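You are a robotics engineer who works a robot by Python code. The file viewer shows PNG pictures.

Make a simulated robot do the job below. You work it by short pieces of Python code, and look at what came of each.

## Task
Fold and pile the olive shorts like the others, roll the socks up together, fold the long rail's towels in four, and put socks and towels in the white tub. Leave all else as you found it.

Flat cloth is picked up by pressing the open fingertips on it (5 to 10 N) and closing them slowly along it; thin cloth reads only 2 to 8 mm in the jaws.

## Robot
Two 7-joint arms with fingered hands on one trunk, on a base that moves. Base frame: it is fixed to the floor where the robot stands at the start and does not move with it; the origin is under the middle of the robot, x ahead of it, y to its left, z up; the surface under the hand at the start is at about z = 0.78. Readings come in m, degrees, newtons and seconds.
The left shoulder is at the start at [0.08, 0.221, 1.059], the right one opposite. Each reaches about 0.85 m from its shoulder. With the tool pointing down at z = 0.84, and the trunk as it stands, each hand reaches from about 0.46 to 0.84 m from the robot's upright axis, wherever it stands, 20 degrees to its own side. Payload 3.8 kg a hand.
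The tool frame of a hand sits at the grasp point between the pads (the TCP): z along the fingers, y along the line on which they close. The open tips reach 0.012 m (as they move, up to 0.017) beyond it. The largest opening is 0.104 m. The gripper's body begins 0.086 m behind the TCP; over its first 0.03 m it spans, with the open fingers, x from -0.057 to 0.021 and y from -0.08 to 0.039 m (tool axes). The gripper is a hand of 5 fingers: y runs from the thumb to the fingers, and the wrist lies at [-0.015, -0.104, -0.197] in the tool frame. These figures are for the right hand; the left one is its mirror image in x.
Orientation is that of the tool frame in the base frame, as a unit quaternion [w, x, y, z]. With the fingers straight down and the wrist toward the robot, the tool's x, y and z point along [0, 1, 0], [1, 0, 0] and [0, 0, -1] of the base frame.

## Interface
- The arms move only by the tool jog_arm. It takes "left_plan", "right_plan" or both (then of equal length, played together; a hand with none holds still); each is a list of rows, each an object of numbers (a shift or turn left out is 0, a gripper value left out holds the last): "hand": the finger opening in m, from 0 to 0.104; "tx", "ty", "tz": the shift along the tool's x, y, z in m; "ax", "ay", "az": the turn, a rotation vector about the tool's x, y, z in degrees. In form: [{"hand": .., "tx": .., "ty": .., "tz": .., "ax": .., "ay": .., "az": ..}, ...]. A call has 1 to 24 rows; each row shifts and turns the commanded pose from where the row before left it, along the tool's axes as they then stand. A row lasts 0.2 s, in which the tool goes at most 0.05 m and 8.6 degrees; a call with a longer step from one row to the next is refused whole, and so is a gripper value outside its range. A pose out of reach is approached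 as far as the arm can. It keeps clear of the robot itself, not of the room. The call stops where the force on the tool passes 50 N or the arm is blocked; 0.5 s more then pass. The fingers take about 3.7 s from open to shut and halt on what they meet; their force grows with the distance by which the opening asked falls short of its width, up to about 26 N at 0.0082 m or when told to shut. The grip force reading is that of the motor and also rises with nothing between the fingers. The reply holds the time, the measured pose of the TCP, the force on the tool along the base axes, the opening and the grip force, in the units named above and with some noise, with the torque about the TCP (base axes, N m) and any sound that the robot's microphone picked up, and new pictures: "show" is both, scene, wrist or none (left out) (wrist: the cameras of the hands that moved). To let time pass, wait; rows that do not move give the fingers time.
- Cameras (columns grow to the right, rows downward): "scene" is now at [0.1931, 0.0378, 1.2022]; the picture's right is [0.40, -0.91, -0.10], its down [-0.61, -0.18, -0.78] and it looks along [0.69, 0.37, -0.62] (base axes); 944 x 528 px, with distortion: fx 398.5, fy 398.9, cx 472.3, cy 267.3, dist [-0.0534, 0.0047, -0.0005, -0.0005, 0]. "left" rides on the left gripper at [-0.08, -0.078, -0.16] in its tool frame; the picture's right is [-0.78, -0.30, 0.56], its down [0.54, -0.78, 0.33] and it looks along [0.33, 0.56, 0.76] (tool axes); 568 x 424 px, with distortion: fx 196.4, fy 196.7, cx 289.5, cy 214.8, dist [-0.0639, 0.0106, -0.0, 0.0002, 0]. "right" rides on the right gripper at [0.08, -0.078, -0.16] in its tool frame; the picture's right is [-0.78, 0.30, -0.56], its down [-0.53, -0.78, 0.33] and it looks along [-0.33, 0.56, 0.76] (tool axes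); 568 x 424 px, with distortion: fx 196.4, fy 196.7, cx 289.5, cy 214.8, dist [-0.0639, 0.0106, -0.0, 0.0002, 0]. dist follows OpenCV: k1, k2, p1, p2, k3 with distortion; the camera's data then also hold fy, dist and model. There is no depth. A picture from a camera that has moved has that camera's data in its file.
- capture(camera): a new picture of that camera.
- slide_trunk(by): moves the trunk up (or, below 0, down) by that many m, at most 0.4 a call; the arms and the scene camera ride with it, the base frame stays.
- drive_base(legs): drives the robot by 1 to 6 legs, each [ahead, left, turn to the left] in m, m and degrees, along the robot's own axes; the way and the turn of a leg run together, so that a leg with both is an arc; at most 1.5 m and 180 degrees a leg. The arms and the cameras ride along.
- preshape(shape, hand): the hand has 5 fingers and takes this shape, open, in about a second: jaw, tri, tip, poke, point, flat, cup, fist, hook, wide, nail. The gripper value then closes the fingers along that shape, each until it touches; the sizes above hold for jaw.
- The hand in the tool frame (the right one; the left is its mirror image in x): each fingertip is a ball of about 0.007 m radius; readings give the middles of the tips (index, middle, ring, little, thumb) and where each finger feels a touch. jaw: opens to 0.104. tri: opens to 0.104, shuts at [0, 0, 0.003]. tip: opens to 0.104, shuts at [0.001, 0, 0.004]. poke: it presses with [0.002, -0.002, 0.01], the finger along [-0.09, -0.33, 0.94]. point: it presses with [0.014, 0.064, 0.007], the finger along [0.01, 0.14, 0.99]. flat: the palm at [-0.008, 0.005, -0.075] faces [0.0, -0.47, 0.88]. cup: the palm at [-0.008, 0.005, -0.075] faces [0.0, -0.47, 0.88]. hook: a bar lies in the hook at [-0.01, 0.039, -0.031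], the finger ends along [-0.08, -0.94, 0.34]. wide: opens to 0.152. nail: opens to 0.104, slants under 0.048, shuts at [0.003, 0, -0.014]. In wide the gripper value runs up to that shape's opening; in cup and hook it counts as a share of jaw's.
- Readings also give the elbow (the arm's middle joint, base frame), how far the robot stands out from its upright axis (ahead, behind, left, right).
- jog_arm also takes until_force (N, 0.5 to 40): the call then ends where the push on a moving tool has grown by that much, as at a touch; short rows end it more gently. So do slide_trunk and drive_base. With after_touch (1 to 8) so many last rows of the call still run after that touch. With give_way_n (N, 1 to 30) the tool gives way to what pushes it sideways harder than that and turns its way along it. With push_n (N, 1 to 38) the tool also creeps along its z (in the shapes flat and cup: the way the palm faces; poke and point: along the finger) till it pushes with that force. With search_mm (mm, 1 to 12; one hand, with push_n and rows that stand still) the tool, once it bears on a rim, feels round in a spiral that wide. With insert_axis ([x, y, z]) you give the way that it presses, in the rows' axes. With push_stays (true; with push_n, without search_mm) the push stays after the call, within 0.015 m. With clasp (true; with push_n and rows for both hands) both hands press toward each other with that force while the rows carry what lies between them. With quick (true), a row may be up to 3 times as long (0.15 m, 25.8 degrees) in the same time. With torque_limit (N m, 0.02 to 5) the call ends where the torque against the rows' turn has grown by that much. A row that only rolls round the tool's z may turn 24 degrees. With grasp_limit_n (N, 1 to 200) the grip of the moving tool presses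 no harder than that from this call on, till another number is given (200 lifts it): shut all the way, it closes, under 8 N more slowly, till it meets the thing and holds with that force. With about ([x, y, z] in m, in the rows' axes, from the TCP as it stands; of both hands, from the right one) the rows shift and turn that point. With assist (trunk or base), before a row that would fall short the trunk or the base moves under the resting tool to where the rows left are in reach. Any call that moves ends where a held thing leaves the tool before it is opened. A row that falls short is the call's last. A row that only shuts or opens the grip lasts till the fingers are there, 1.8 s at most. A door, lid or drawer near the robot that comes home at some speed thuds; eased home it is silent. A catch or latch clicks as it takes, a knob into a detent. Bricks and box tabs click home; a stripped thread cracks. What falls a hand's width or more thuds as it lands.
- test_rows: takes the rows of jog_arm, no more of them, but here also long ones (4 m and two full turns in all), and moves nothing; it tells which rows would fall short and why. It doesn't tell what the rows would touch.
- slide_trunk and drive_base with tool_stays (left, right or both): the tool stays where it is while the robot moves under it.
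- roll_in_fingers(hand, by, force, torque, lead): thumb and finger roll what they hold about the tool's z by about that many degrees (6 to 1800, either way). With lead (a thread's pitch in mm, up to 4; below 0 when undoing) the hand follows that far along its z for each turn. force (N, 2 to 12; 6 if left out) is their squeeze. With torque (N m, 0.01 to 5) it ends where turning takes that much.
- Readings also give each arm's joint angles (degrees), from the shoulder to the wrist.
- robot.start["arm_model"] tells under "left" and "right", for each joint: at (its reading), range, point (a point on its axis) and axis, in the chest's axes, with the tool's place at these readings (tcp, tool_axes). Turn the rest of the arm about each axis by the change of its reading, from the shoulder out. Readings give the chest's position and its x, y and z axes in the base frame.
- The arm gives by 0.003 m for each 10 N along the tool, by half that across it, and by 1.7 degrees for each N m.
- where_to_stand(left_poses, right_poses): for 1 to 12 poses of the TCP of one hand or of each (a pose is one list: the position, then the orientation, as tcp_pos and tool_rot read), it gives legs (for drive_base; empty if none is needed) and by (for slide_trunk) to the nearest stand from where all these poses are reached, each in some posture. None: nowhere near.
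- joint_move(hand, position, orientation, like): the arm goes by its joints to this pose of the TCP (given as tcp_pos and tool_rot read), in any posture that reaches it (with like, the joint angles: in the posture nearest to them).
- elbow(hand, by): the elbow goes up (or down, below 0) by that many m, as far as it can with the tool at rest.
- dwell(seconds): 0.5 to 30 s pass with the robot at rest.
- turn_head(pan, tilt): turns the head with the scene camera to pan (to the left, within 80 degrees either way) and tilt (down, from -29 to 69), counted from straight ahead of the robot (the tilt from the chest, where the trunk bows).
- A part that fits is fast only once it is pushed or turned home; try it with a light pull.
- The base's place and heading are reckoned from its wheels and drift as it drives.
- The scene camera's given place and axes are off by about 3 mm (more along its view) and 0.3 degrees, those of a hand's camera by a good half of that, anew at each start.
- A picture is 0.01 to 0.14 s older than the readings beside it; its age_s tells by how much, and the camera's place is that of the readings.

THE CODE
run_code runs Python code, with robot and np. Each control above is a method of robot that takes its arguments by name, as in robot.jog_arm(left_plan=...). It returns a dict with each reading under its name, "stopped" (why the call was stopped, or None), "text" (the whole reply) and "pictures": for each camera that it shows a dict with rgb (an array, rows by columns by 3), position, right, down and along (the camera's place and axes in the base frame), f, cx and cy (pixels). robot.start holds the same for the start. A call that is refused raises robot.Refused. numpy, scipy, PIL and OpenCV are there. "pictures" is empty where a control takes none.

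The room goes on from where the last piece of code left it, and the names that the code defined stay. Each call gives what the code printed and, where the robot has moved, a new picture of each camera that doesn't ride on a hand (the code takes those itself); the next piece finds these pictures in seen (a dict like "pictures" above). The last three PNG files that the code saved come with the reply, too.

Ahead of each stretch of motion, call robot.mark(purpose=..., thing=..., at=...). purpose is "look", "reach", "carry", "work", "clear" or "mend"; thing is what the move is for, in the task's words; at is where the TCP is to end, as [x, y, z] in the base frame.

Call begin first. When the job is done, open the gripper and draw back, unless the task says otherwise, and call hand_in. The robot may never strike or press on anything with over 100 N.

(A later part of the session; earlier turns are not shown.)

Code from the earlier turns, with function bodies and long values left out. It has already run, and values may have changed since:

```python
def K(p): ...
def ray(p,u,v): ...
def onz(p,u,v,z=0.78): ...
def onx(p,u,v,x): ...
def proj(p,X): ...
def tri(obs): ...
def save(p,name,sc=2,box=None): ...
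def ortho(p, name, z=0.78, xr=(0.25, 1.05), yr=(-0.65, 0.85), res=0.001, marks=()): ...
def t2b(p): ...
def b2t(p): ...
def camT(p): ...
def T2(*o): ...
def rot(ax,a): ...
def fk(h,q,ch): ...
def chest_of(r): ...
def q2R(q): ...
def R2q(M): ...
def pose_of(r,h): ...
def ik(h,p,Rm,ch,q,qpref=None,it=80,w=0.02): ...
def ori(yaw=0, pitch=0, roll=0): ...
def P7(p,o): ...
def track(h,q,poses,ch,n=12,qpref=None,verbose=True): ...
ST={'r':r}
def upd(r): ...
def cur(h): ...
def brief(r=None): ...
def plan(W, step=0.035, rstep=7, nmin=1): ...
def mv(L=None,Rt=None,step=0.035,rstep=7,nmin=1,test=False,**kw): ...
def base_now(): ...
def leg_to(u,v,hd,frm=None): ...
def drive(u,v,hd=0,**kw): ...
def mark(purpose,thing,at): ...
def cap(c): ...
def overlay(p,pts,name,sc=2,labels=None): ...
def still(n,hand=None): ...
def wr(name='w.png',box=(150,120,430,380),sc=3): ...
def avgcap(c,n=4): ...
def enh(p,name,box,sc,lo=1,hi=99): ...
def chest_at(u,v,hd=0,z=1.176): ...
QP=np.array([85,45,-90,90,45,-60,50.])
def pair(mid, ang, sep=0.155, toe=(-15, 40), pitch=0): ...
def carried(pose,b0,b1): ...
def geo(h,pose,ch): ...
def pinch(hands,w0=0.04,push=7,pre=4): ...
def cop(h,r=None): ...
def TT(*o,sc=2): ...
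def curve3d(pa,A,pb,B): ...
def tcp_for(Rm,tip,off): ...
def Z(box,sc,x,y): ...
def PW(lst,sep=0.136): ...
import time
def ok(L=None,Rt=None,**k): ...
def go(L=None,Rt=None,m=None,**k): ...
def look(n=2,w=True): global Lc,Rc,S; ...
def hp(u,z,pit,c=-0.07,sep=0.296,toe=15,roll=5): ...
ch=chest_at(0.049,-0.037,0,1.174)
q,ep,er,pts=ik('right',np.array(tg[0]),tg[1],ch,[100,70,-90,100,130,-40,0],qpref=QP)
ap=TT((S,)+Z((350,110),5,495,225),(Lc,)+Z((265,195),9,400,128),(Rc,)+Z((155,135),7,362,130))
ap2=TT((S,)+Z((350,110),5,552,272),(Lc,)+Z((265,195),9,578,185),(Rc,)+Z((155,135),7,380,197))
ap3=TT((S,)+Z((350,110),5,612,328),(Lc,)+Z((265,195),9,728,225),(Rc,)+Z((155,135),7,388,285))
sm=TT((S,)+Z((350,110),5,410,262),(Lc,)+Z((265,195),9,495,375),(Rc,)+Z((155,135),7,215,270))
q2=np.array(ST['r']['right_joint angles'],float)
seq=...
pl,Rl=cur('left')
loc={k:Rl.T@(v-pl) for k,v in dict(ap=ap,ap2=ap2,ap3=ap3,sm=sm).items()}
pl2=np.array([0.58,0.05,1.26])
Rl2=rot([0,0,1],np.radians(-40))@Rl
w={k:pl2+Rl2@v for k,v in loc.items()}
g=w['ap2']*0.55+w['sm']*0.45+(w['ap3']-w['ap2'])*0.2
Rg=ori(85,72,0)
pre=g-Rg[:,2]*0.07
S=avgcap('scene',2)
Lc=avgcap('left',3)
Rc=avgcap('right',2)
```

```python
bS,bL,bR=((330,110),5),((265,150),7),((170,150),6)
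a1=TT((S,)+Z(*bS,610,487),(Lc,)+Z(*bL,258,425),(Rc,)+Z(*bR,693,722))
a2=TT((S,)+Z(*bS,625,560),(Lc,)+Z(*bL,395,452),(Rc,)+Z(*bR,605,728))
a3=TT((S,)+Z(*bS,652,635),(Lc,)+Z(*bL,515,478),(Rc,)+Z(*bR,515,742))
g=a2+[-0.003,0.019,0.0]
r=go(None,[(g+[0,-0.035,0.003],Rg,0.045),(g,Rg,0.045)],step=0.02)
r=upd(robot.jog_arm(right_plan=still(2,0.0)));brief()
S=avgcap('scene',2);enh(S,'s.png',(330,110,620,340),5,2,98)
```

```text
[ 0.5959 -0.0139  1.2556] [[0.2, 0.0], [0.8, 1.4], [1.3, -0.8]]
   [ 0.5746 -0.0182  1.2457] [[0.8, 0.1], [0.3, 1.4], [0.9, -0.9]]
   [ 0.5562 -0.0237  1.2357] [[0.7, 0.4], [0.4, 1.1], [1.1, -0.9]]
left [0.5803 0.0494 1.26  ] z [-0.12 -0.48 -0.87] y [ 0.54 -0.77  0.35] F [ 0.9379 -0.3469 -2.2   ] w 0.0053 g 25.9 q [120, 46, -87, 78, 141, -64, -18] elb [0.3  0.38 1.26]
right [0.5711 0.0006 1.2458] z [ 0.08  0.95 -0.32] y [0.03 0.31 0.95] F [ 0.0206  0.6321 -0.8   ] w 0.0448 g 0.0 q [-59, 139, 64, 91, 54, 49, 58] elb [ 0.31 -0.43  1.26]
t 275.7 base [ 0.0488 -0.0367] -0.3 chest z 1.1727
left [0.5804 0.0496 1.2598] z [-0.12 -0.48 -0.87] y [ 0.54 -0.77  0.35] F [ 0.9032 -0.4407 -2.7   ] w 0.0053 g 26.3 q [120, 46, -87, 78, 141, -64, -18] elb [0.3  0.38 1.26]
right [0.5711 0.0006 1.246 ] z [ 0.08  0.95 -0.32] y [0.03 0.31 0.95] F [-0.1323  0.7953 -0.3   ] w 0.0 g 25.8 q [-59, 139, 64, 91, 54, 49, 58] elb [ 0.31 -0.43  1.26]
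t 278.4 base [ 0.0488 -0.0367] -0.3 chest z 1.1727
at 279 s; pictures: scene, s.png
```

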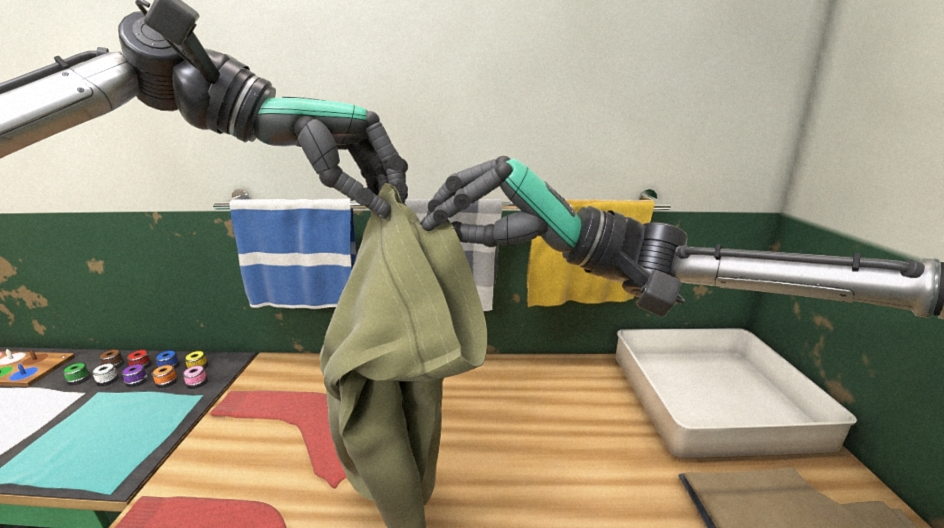

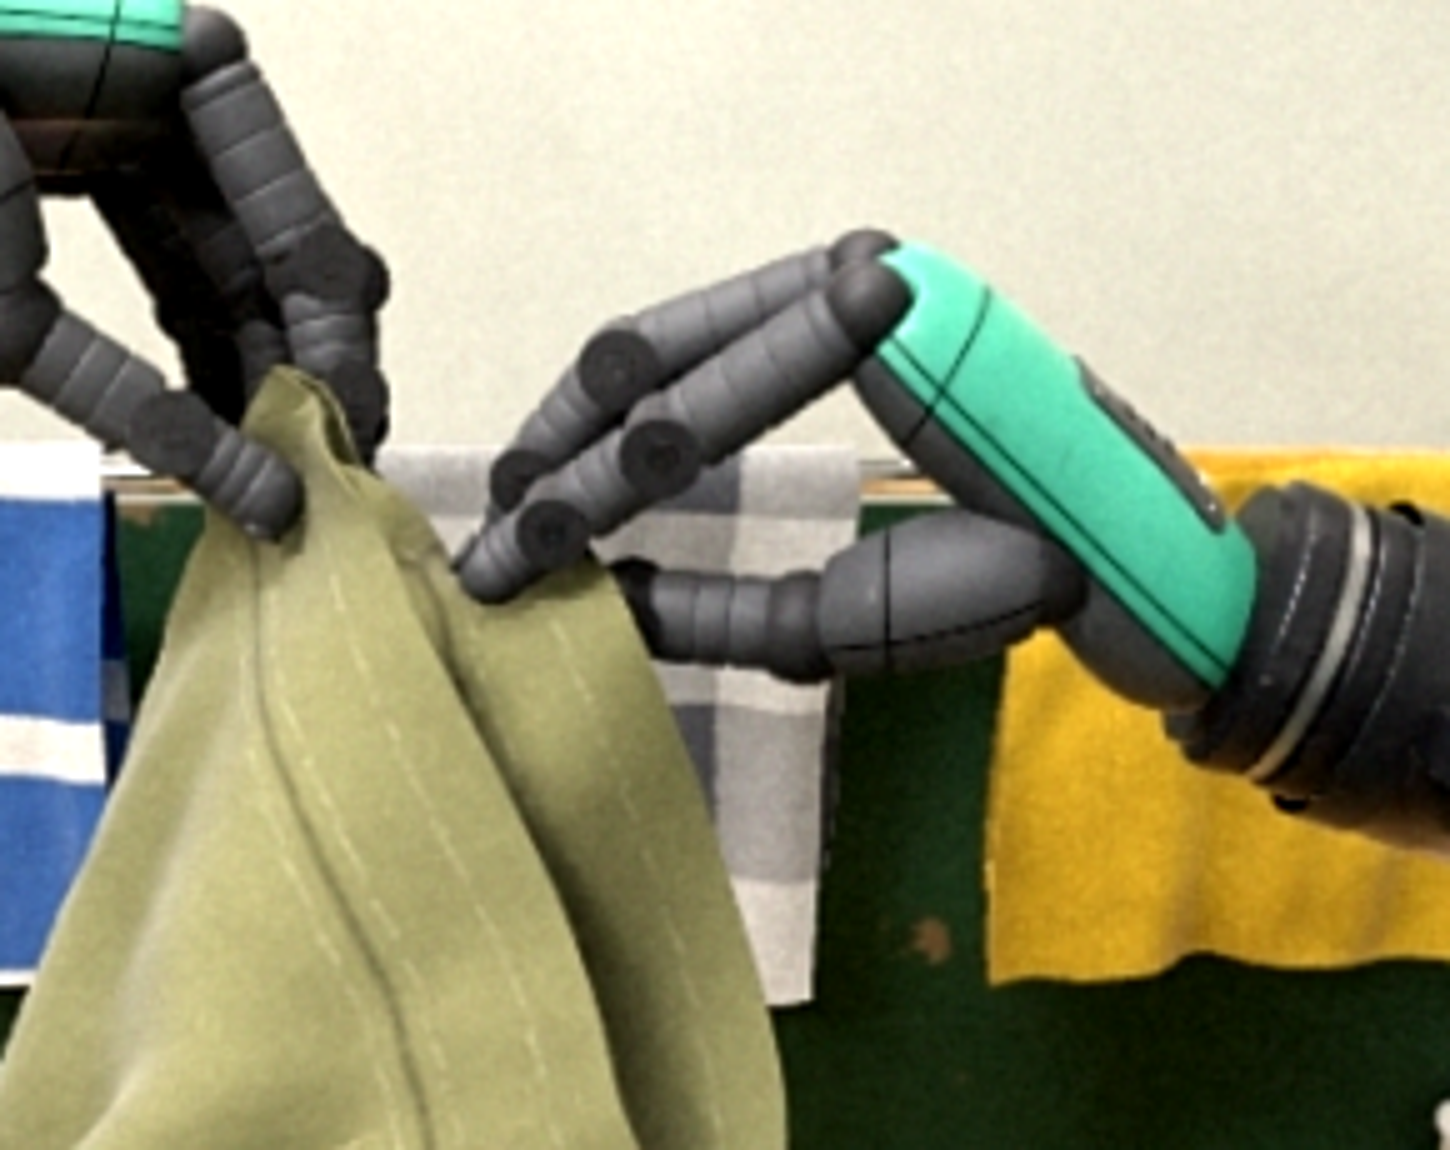

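```python
pr,Rr=cur('right')
r=go(None,[(pr+[0,-0.025,-0.06],ori(85,65))],('mend','olive shorts'),step=0.01,until_force=14);print(r['stopped'])
S=avgcap('scene',2);enh(S,'s.png',(330,110,620,340),5,2,98)
```

```text
left [0.5801 0.0497 1.2603] z [-0.12 -0.48 -0.87] y [ 0.54 -0.77  0.34] F [ 1.0317 -0.3816 -1.4   ] w 0.0011 g 25.8 q [120, 46, -87, 78, 141, -65, -18] elb [0.3  0.38 1.26]
right [ 0.5709 -0.0244  1.1855] z [ 0.08  0.9  -0.42] y [0.04 0.42 0.91] F [ 0.0797  0.5036 -0.5   ] w 0.0 g 26.7 q [-58, 137, 57, 92, 48, 51, 59] elb [ 0.31 -0.44  1.25]
t 284.1 base [ 0.0488 -0.0367] -0.3 chest z 1.1727
None
at 284 s; pictures: scene, s.png
```

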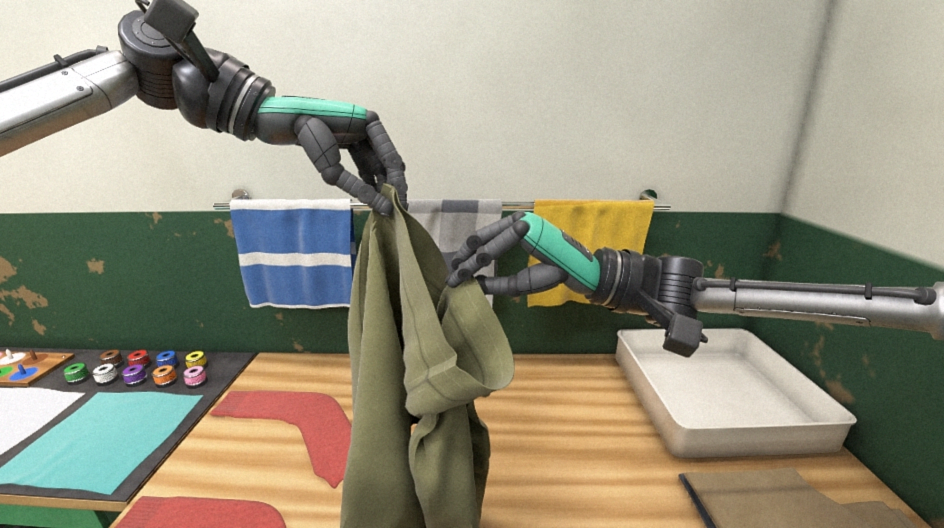

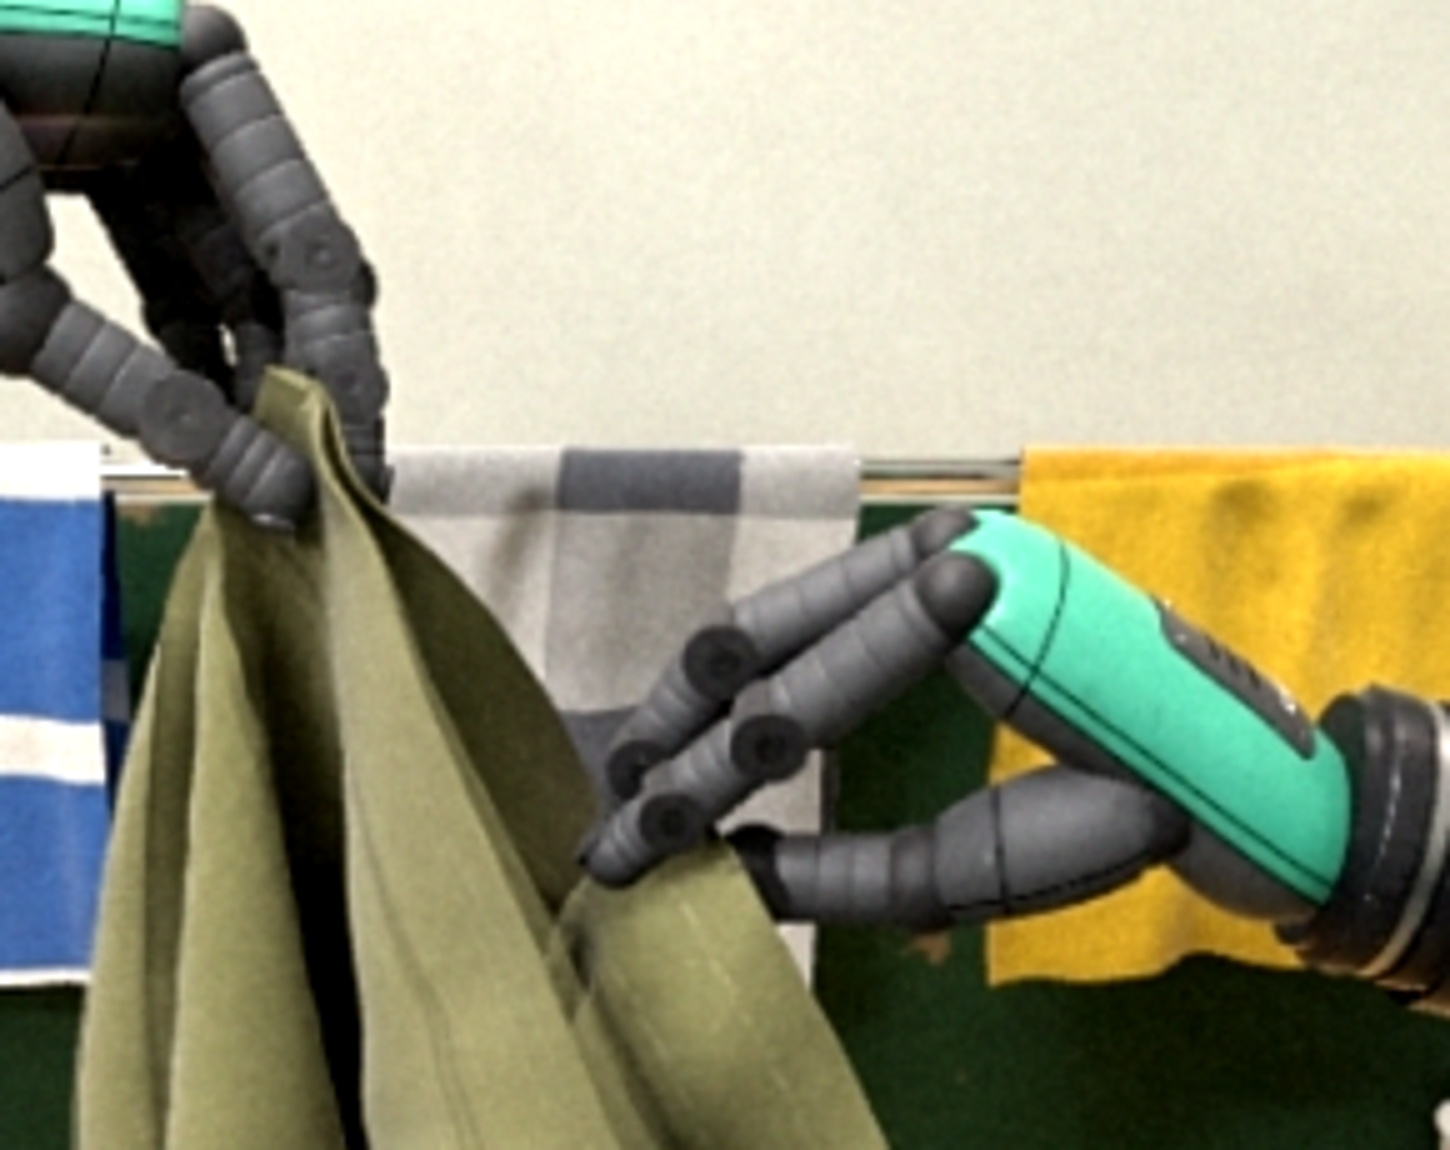

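```python
def hq(u,z,Lo,Ro,c=-0.07,sep=0.33): return ((u,c+sep/2,z),ori(*Lo)),((u,c-sep/2,z),ori(*Ro))
for name,P in dict(
 a=[hq(0.60,1.27,(-25,20,-25),(70,30,0)),hq(0.78,1.27,(-20,45,-15),(50,45,-15)),hq(0.66,1.11,(-20,40,-15),(55,35,-15)),hq(0.55,1.0,(-25,35,-15),(60,25,-15)),hq(0.44,0.835,(-35,25,-10),(65,15,-15))],
 b=[hq(0.60,1.27,(-25,20,-25),(70,30,0)),hq(0.80,1.27,(-20,45,-15),(30,55,0)),hq(0.66,1.11,(-20,40,-15),(45,40,-10)),hq(0.55,1.0,(-25,35,-15),(60,25,-15)),hq(0.44,0.835,(-35,25,-10),(65,15,-15))],
 ).items():
    print(name,ok([p[0] for p in P],[p[1] for p in P],step=0.1,rstep=20))
    track('right',np.array(ST['r']['right_joint angles'],float),[p[1] for p in P],ch,qpref=QP)
```

```text
a every row is in reach
right [ 0.6   -0.235  1.27 ] [-17. 145.  15.  75.  28.  67.  97.] err (0, 0) elbow [ 0.22 -0.42  1.38]
right [ 0.78  -0.235  1.27 ] [-39. 145.  36.  64.  31.  28.  87.] err (0, 0) elbow [ 0.29 -0.41  1.33]
right [ 0.66  -0.235  1.11 ] [-24. 133.  17. 101.  53.  21.  51.] err (0, 0) elbow [ 0.22 -0.47  1.33]
right [ 0.55  -0.235  1.   ] [-16. 120.   5. 122.  37.  11.  47.] err (0, 0) elbow [ 0.18 -0.51  1.3 ]
right [ 0.44  -0.235  0.835] [-36. 102.   4. 130.  23.  -1.  29.] err (0, 0) elbow [ 0.16 -0.54  1.19]
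b every row is in reach
right [ 0.6   -0.235  1.27 ] [-17. 145.  15.  75.  28.  67.  97.] err (0, 0) elbow [ 0.22 -0.42  1.38]
right [ 0.8   -0.235  1.27 ] [-40. 145.  35.  69.  72.  20.  59.] err (0, 0) elbow [ 0.29 -0.41  1.32]
right [ 0.66  -0.235  1.11 ] [-26. 126.  22. 106.  73.  13.  32.] err (0, 0) elbow [ 0.22 -0.49  1.31]
right [ 0.55  -0.235  1.   ] [-16. 120.   5. 122.  38.  11.  47.] err (0, 0) elbow [ 0.18 -0.51  1.3 ]
right [ 0.44  -0.235  0.835] [-36. 102.   4. 130.  23.  -1.  29.] err (0, 0) elbow [ 0.16 -0.54  1.19]
at 289 s; pictures: scene
```

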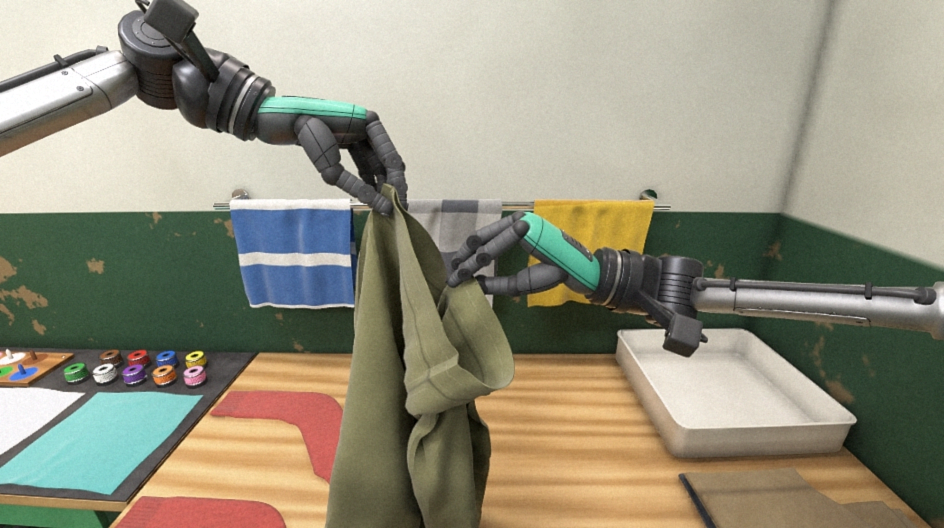

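```python
P=[hq(0.61,1.29,(-25,20,-25),(70,25,0),sep=0.32)]
r=go([p[0] for p in P],[p[1] for p in P],('mend','olive shorts'),step=0.025)
time.sleep(3);look(2)
```

```text
left [0.6093 0.0895 1.2892] z [ 0.1  -0.51 -0.85] y [ 0.85 -0.4   0.34] F [ 0.9276 -0.663  -1.4   ] w 0.0008 g 25.5 q [133, 53, -98, 88, 123, -52, 14] elb [0.25 0.4  1.28]
right [ 0.6091 -0.2304  1.2901] z [ 0.15  0.4  -0.91] y [0.31 0.85 0.42] F [ 0.0206  0.6321 -1.8   ] w 0.0 g 25.5 q [-27, 139, 38, 65, 4, 70, 114] elb [ 0.24 -0.43  1.35]
t 295.3 base [ 0.0488 -0.0367] -0.3 chest z 1.1735
at 300 s; pictures: scene, s.png, l.png, r.png
```

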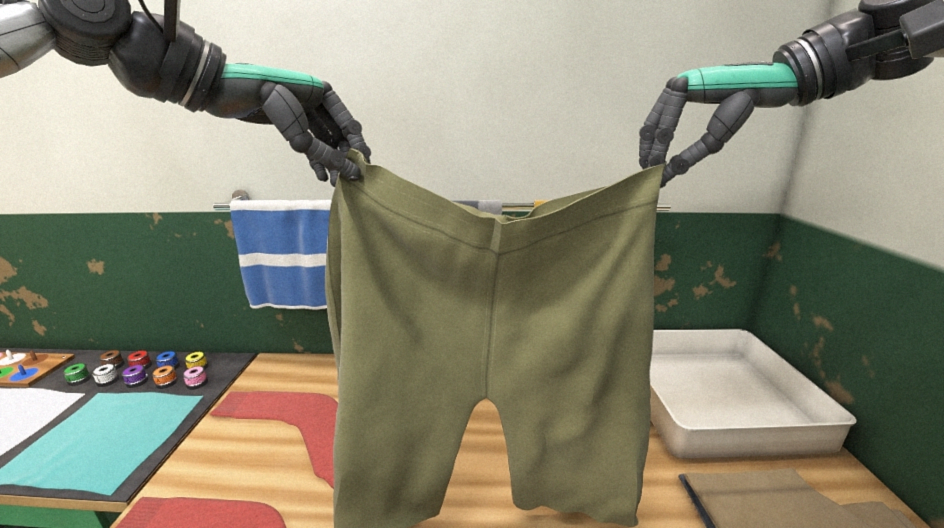

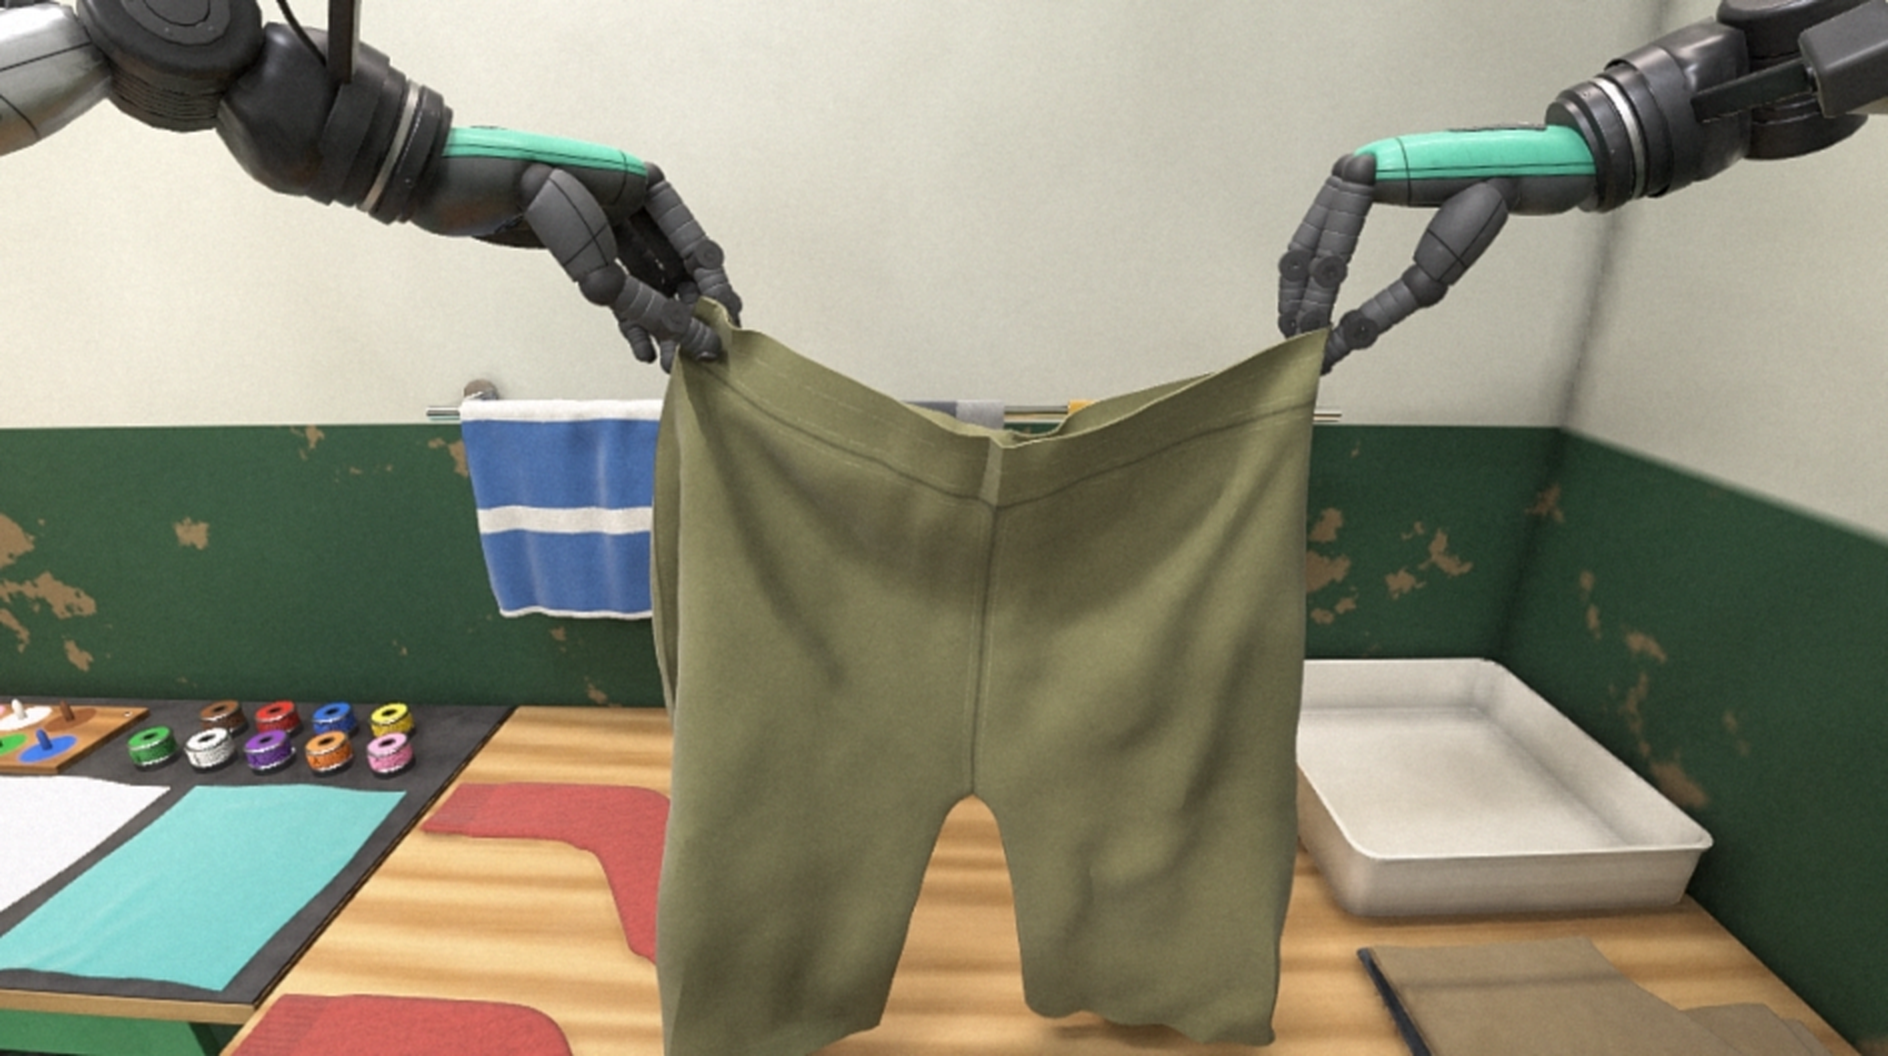

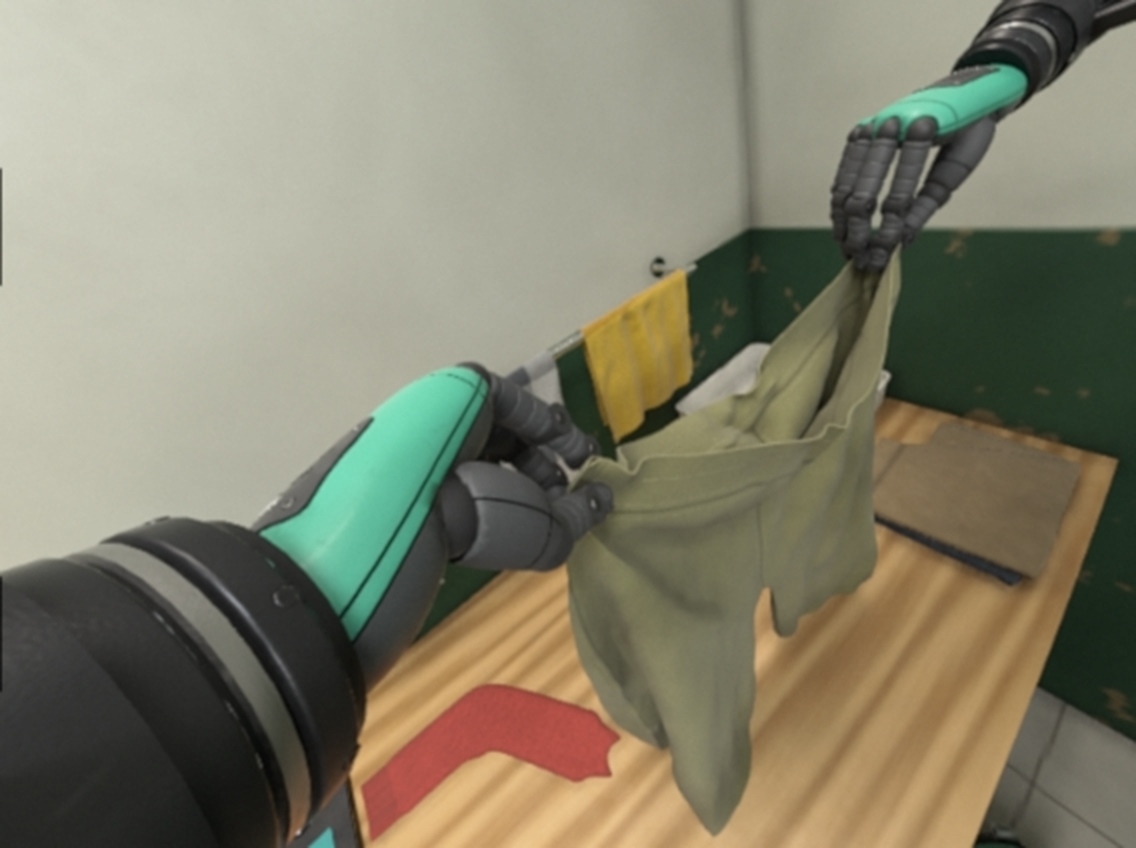

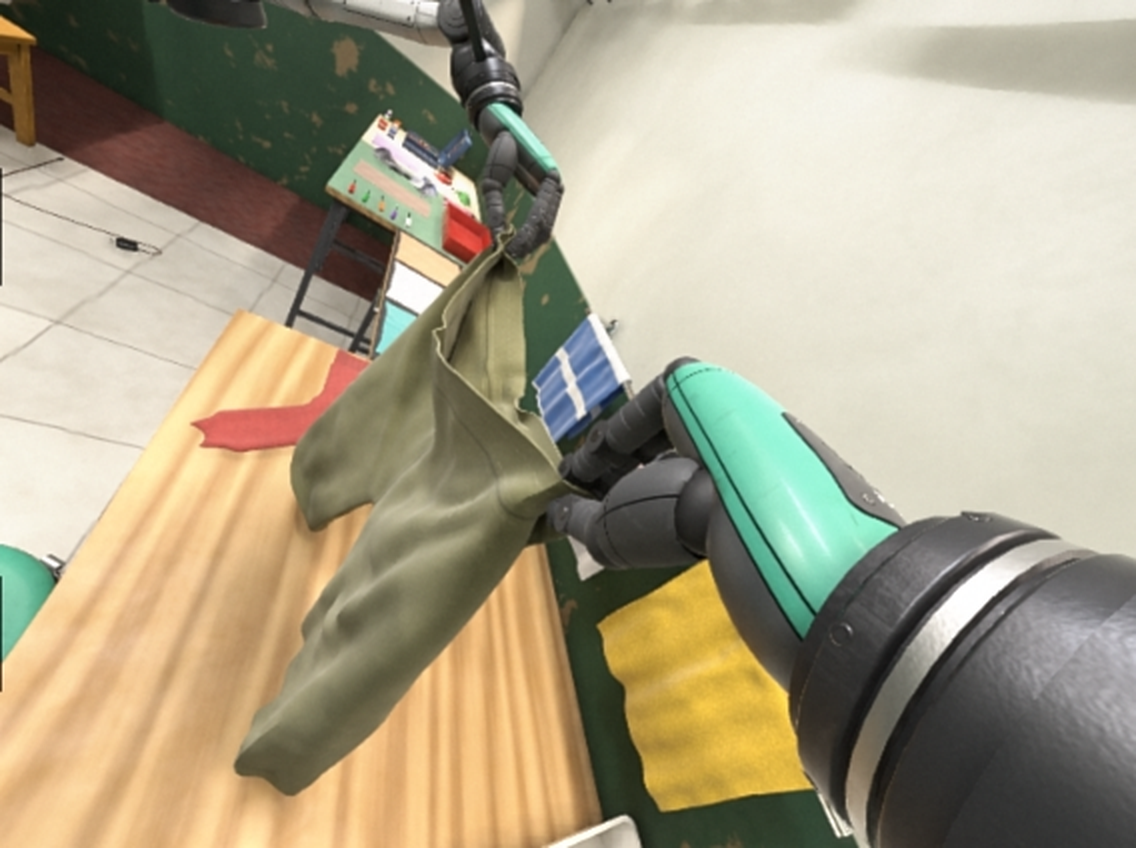

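```python
k=dict(c=-0.065,sep=0.343)
P=[hq(0.81,1.29,(-20,45,-15),(42,48,-10),**k),hq(0.80,1.23,(-20,45,-15),(42,48,-12),**k),hq(0.66,1.11,(-20,40,-15),(50,38,-15),**k),hq(0.55,1.0,(-25,35,-15),(58,27,-18),**k),hq(0.47,0.90,(-32,28,-12),(62,18,-18),**k),hq(0.44,0.835,(-38,25,-10),(65,15,-20),**k)]
Lw=[p[0] for p in P];Rw=[p[1] for p in P]
t=ok(Lw,Rw,step=0.045,rstep=8.5);print(t)
if 'every row' in t:
    r=go(Lw[:1],Rw[:1],('carry','olive shorts',Lw[-1][0]),step=0.02,rstep=5)
    r=go(Lw[1:],Rw[1:],step=0.035)
    r=upd(robot.turn_head(pan=0,tilt=45));look(3)
```

```text
every row is in reach
left [0.8107 0.1068 1.2905] z [ 0.55 -0.48 -0.68] y [ 0.66 -0.24  0.71] F [ 0.8544  0.0038 -1.8   ] w 0.0008 g 26.3 q [115, 34, -91, 54, 122, -26, -13] elb [0.34 0.33 1.25]
right [ 0.8102 -0.2356  1.2905] z [ 0.66  0.36 -0.66] y [0.49 0.45 0.74] F [-0.3893  0.6771 -2.4   ] w 0.0 g 26.1 q [-47, 147, 48, 52, 15, 26, 102] elb [ 0.31 -0.4   1.3 ]
t 306.4 base [ 0.0488 -0.0367] -0.3 chest z 1.173
left [0.4396 0.1087 0.8354] z [ 0.23 -0.4  -0.89] y [ 0.71 -0.55  0.43] F [ 0.6321 -0.0206 -0.1   ] w 0.0008 g 25.6 q [94, 80, -129, 129, 129, 10, -54] elb [0.16 0.47 1.15]
right [ 0.4393 -0.2344  0.8355] z [ 0.41  0.08 -0.91] y [0.41 0.87 0.26] F [-0.2814  0.1041 -0.7   ] w 0.0 g 25.6 q [-34, 100, 1, 132, -17, -6, 64] elb [ 0.15 -0.54  1.19]
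t 311.6 base [ 0.0488 -0.0367] -0.3 chest z 1.1735
at 313 s; pictures: scene, s.png, l.png, r.png
```

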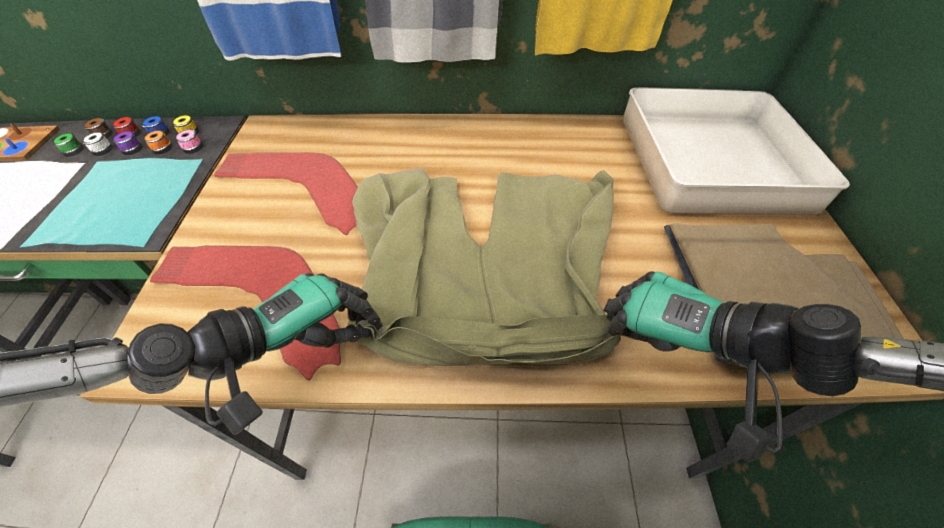

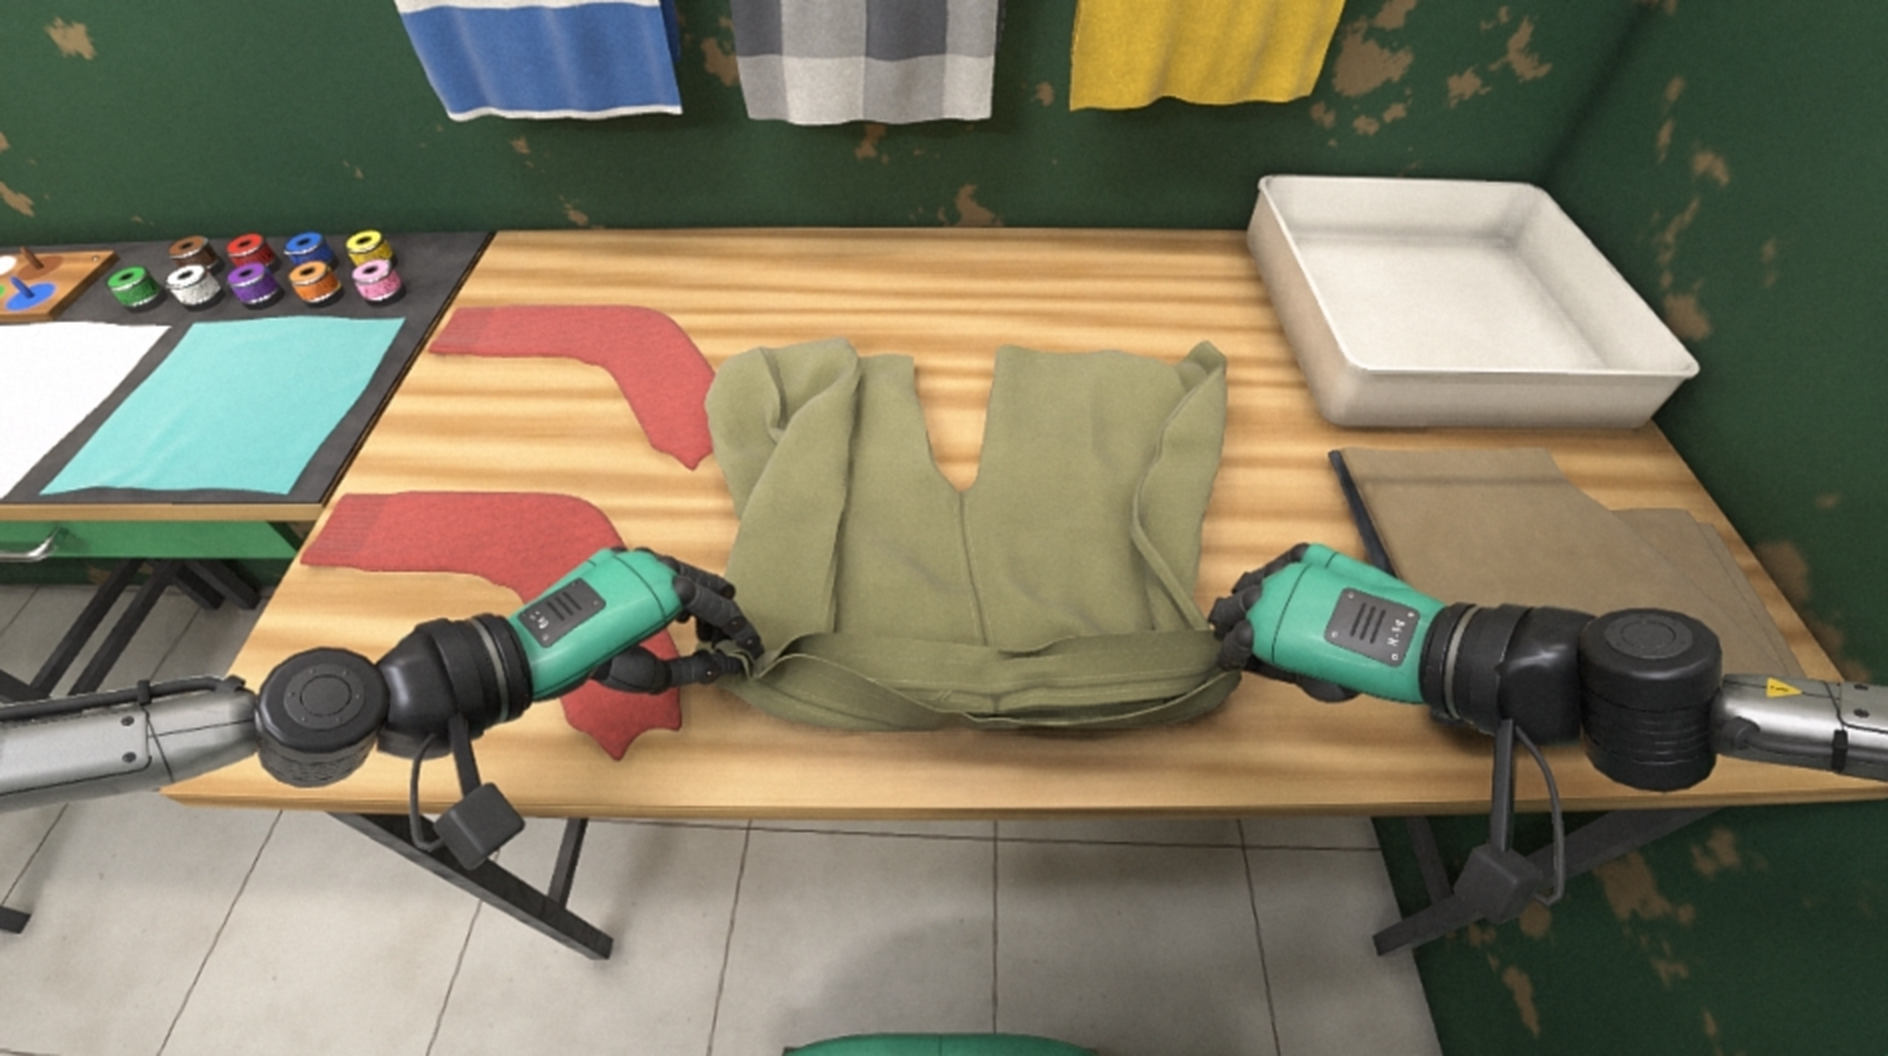

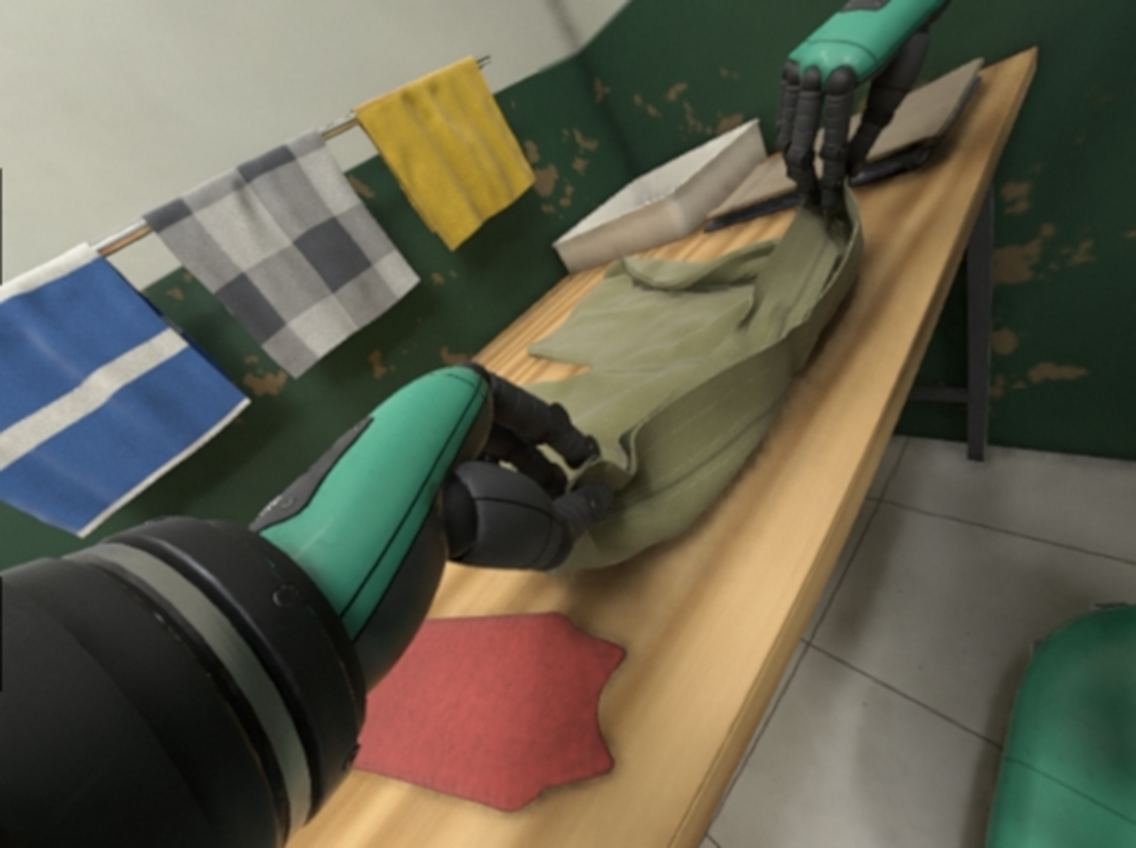

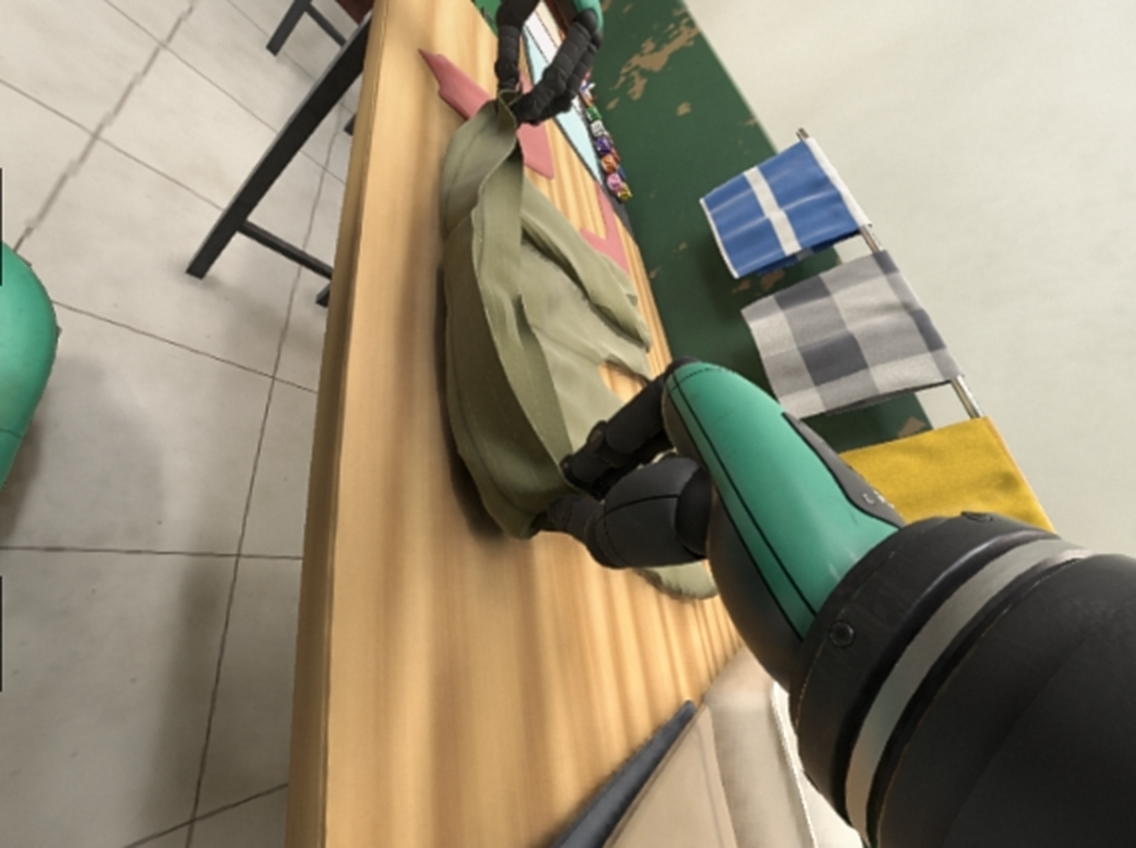

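```python
k=dict(c=-0.065,sep=0.343)
for Lo,Ro in [((-70,0,0),(85,0,-10)),((-80,0,0),(90,0,-5)),((-60,0,-5),(80,5,-10))]:
    P=[hq(0.39,0.825,(-55,8,-5),(78,5,-12),**k),hq(0.34,0.81,Lo,Ro,**k)]
    Lw=[p[0] for p in P];Rw=[p[1] for p in P]
    t=ok(Lw,Rw,step=0.02);print(t)
    if 'every row' in t: break
track('left',np.array(ST['r']['left_joint angles'],float),Lw,ch,qpref=QP);track('right',np.array(ST['r']['right_joint angles'],float),Rw,ch,qpref=QP)
```

```text
left hand would fall short: row 2, 3, 4, 5, 6, 7 (row 2: joint 3, 5 at its end (1 is at the shoulder); short by 0.007 m and 3.0 degrees; another posture of the arm reaches the last pose; with assist the robot looks for a place from which the rows are in reach)
left hand would fall short: row 2, 3, 4, 5, 6, 7, 8 (row 2: joint 3, 5 at its end (1 is at the shoulder); short by 0.007 m and 3.0 degrees; another posture of the arm reaches the last pose; with assist the robot looks for a place from which the rows are in reach)
left hand would fall short: row 2, 3, 4, 5, 6, 7 (row 2: joint 3, 5 at its end (1 is at the shoulder); short by 0.007 m and 3.0 degrees; another posture of the arm reaches the last pose; with assist the robot looks for a place from which the rows are in reach)
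left [0.39   0.1065 0.825 ] [ 107.   72. -145.  127.  162.    3.  -92.] err (np.float64(0.0334), np.float64(7.3)) elbow [0.21 0.46 1.16]
left [0.34   0.1065 0.81  ] [  98.   72. -145.  131.  162.   10. -101.] err (np.float64(0.0521), np.float64(12.0)) elbow [0.2  0.46 1.15]
right [ 0.39   -0.2365  0.825 ] [-31. 120.  -5. 133.  21.   5.  33.] err (0, 0) elbow [ 0.21 -0.51  1.26]
right [ 0.34   -0.2365  0.81  ] [-27. 116. -14. 137.  15.   4.  31.] err (0, 0) elbow [ 0.19 -0.52  1.26]
at 313 s; pictures: scene
```

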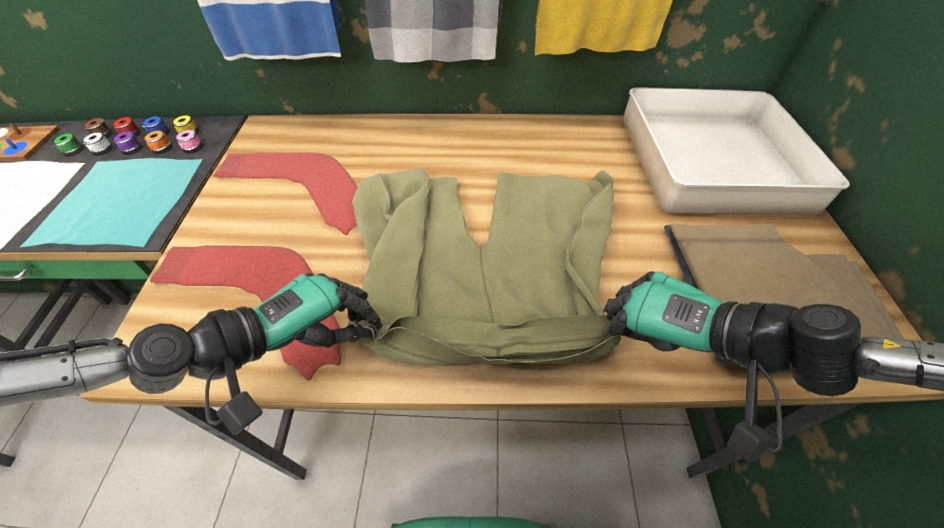

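```python
mark('carry','olive shorts',(0.34,0.11,0.835))
r=drive(-0.05,-0.035,0);brief();print(r['stopped'])
S=avgcap('scene',4);save(S,'s.png',2);ortho(S,'o.png',0.785,(0.28,0.9),(-0.45,0.3),0.0006)
```

```text
left [0.3402 0.1101 0.8348] z [ 0.23 -0.39 -0.89] y [ 0.72 -0.55  0.42] F [ 0.9135 -0.1247 -0.5   ] w 0.0008 g 25.9 q [94, 80, -129, 129, 129, 10, -54] elb [0.06 0.47 1.15]
right [ 0.3421 -0.2323  0.8353] z [ 0.41  0.08 -0.91] y [0.41 0.87 0.26] F [-0.0488  0.4445 -1.1   ] w 0.0 g 25.7 q [-34, 99, 2, 132, -17, -6, 64] elb [ 0.05 -0.54  1.19]
t 314.8 base [-0.0521 -0.0313] 0.4 chest z 1.1733
None
at 315 s; pictures: scene, s.png, o.png
```

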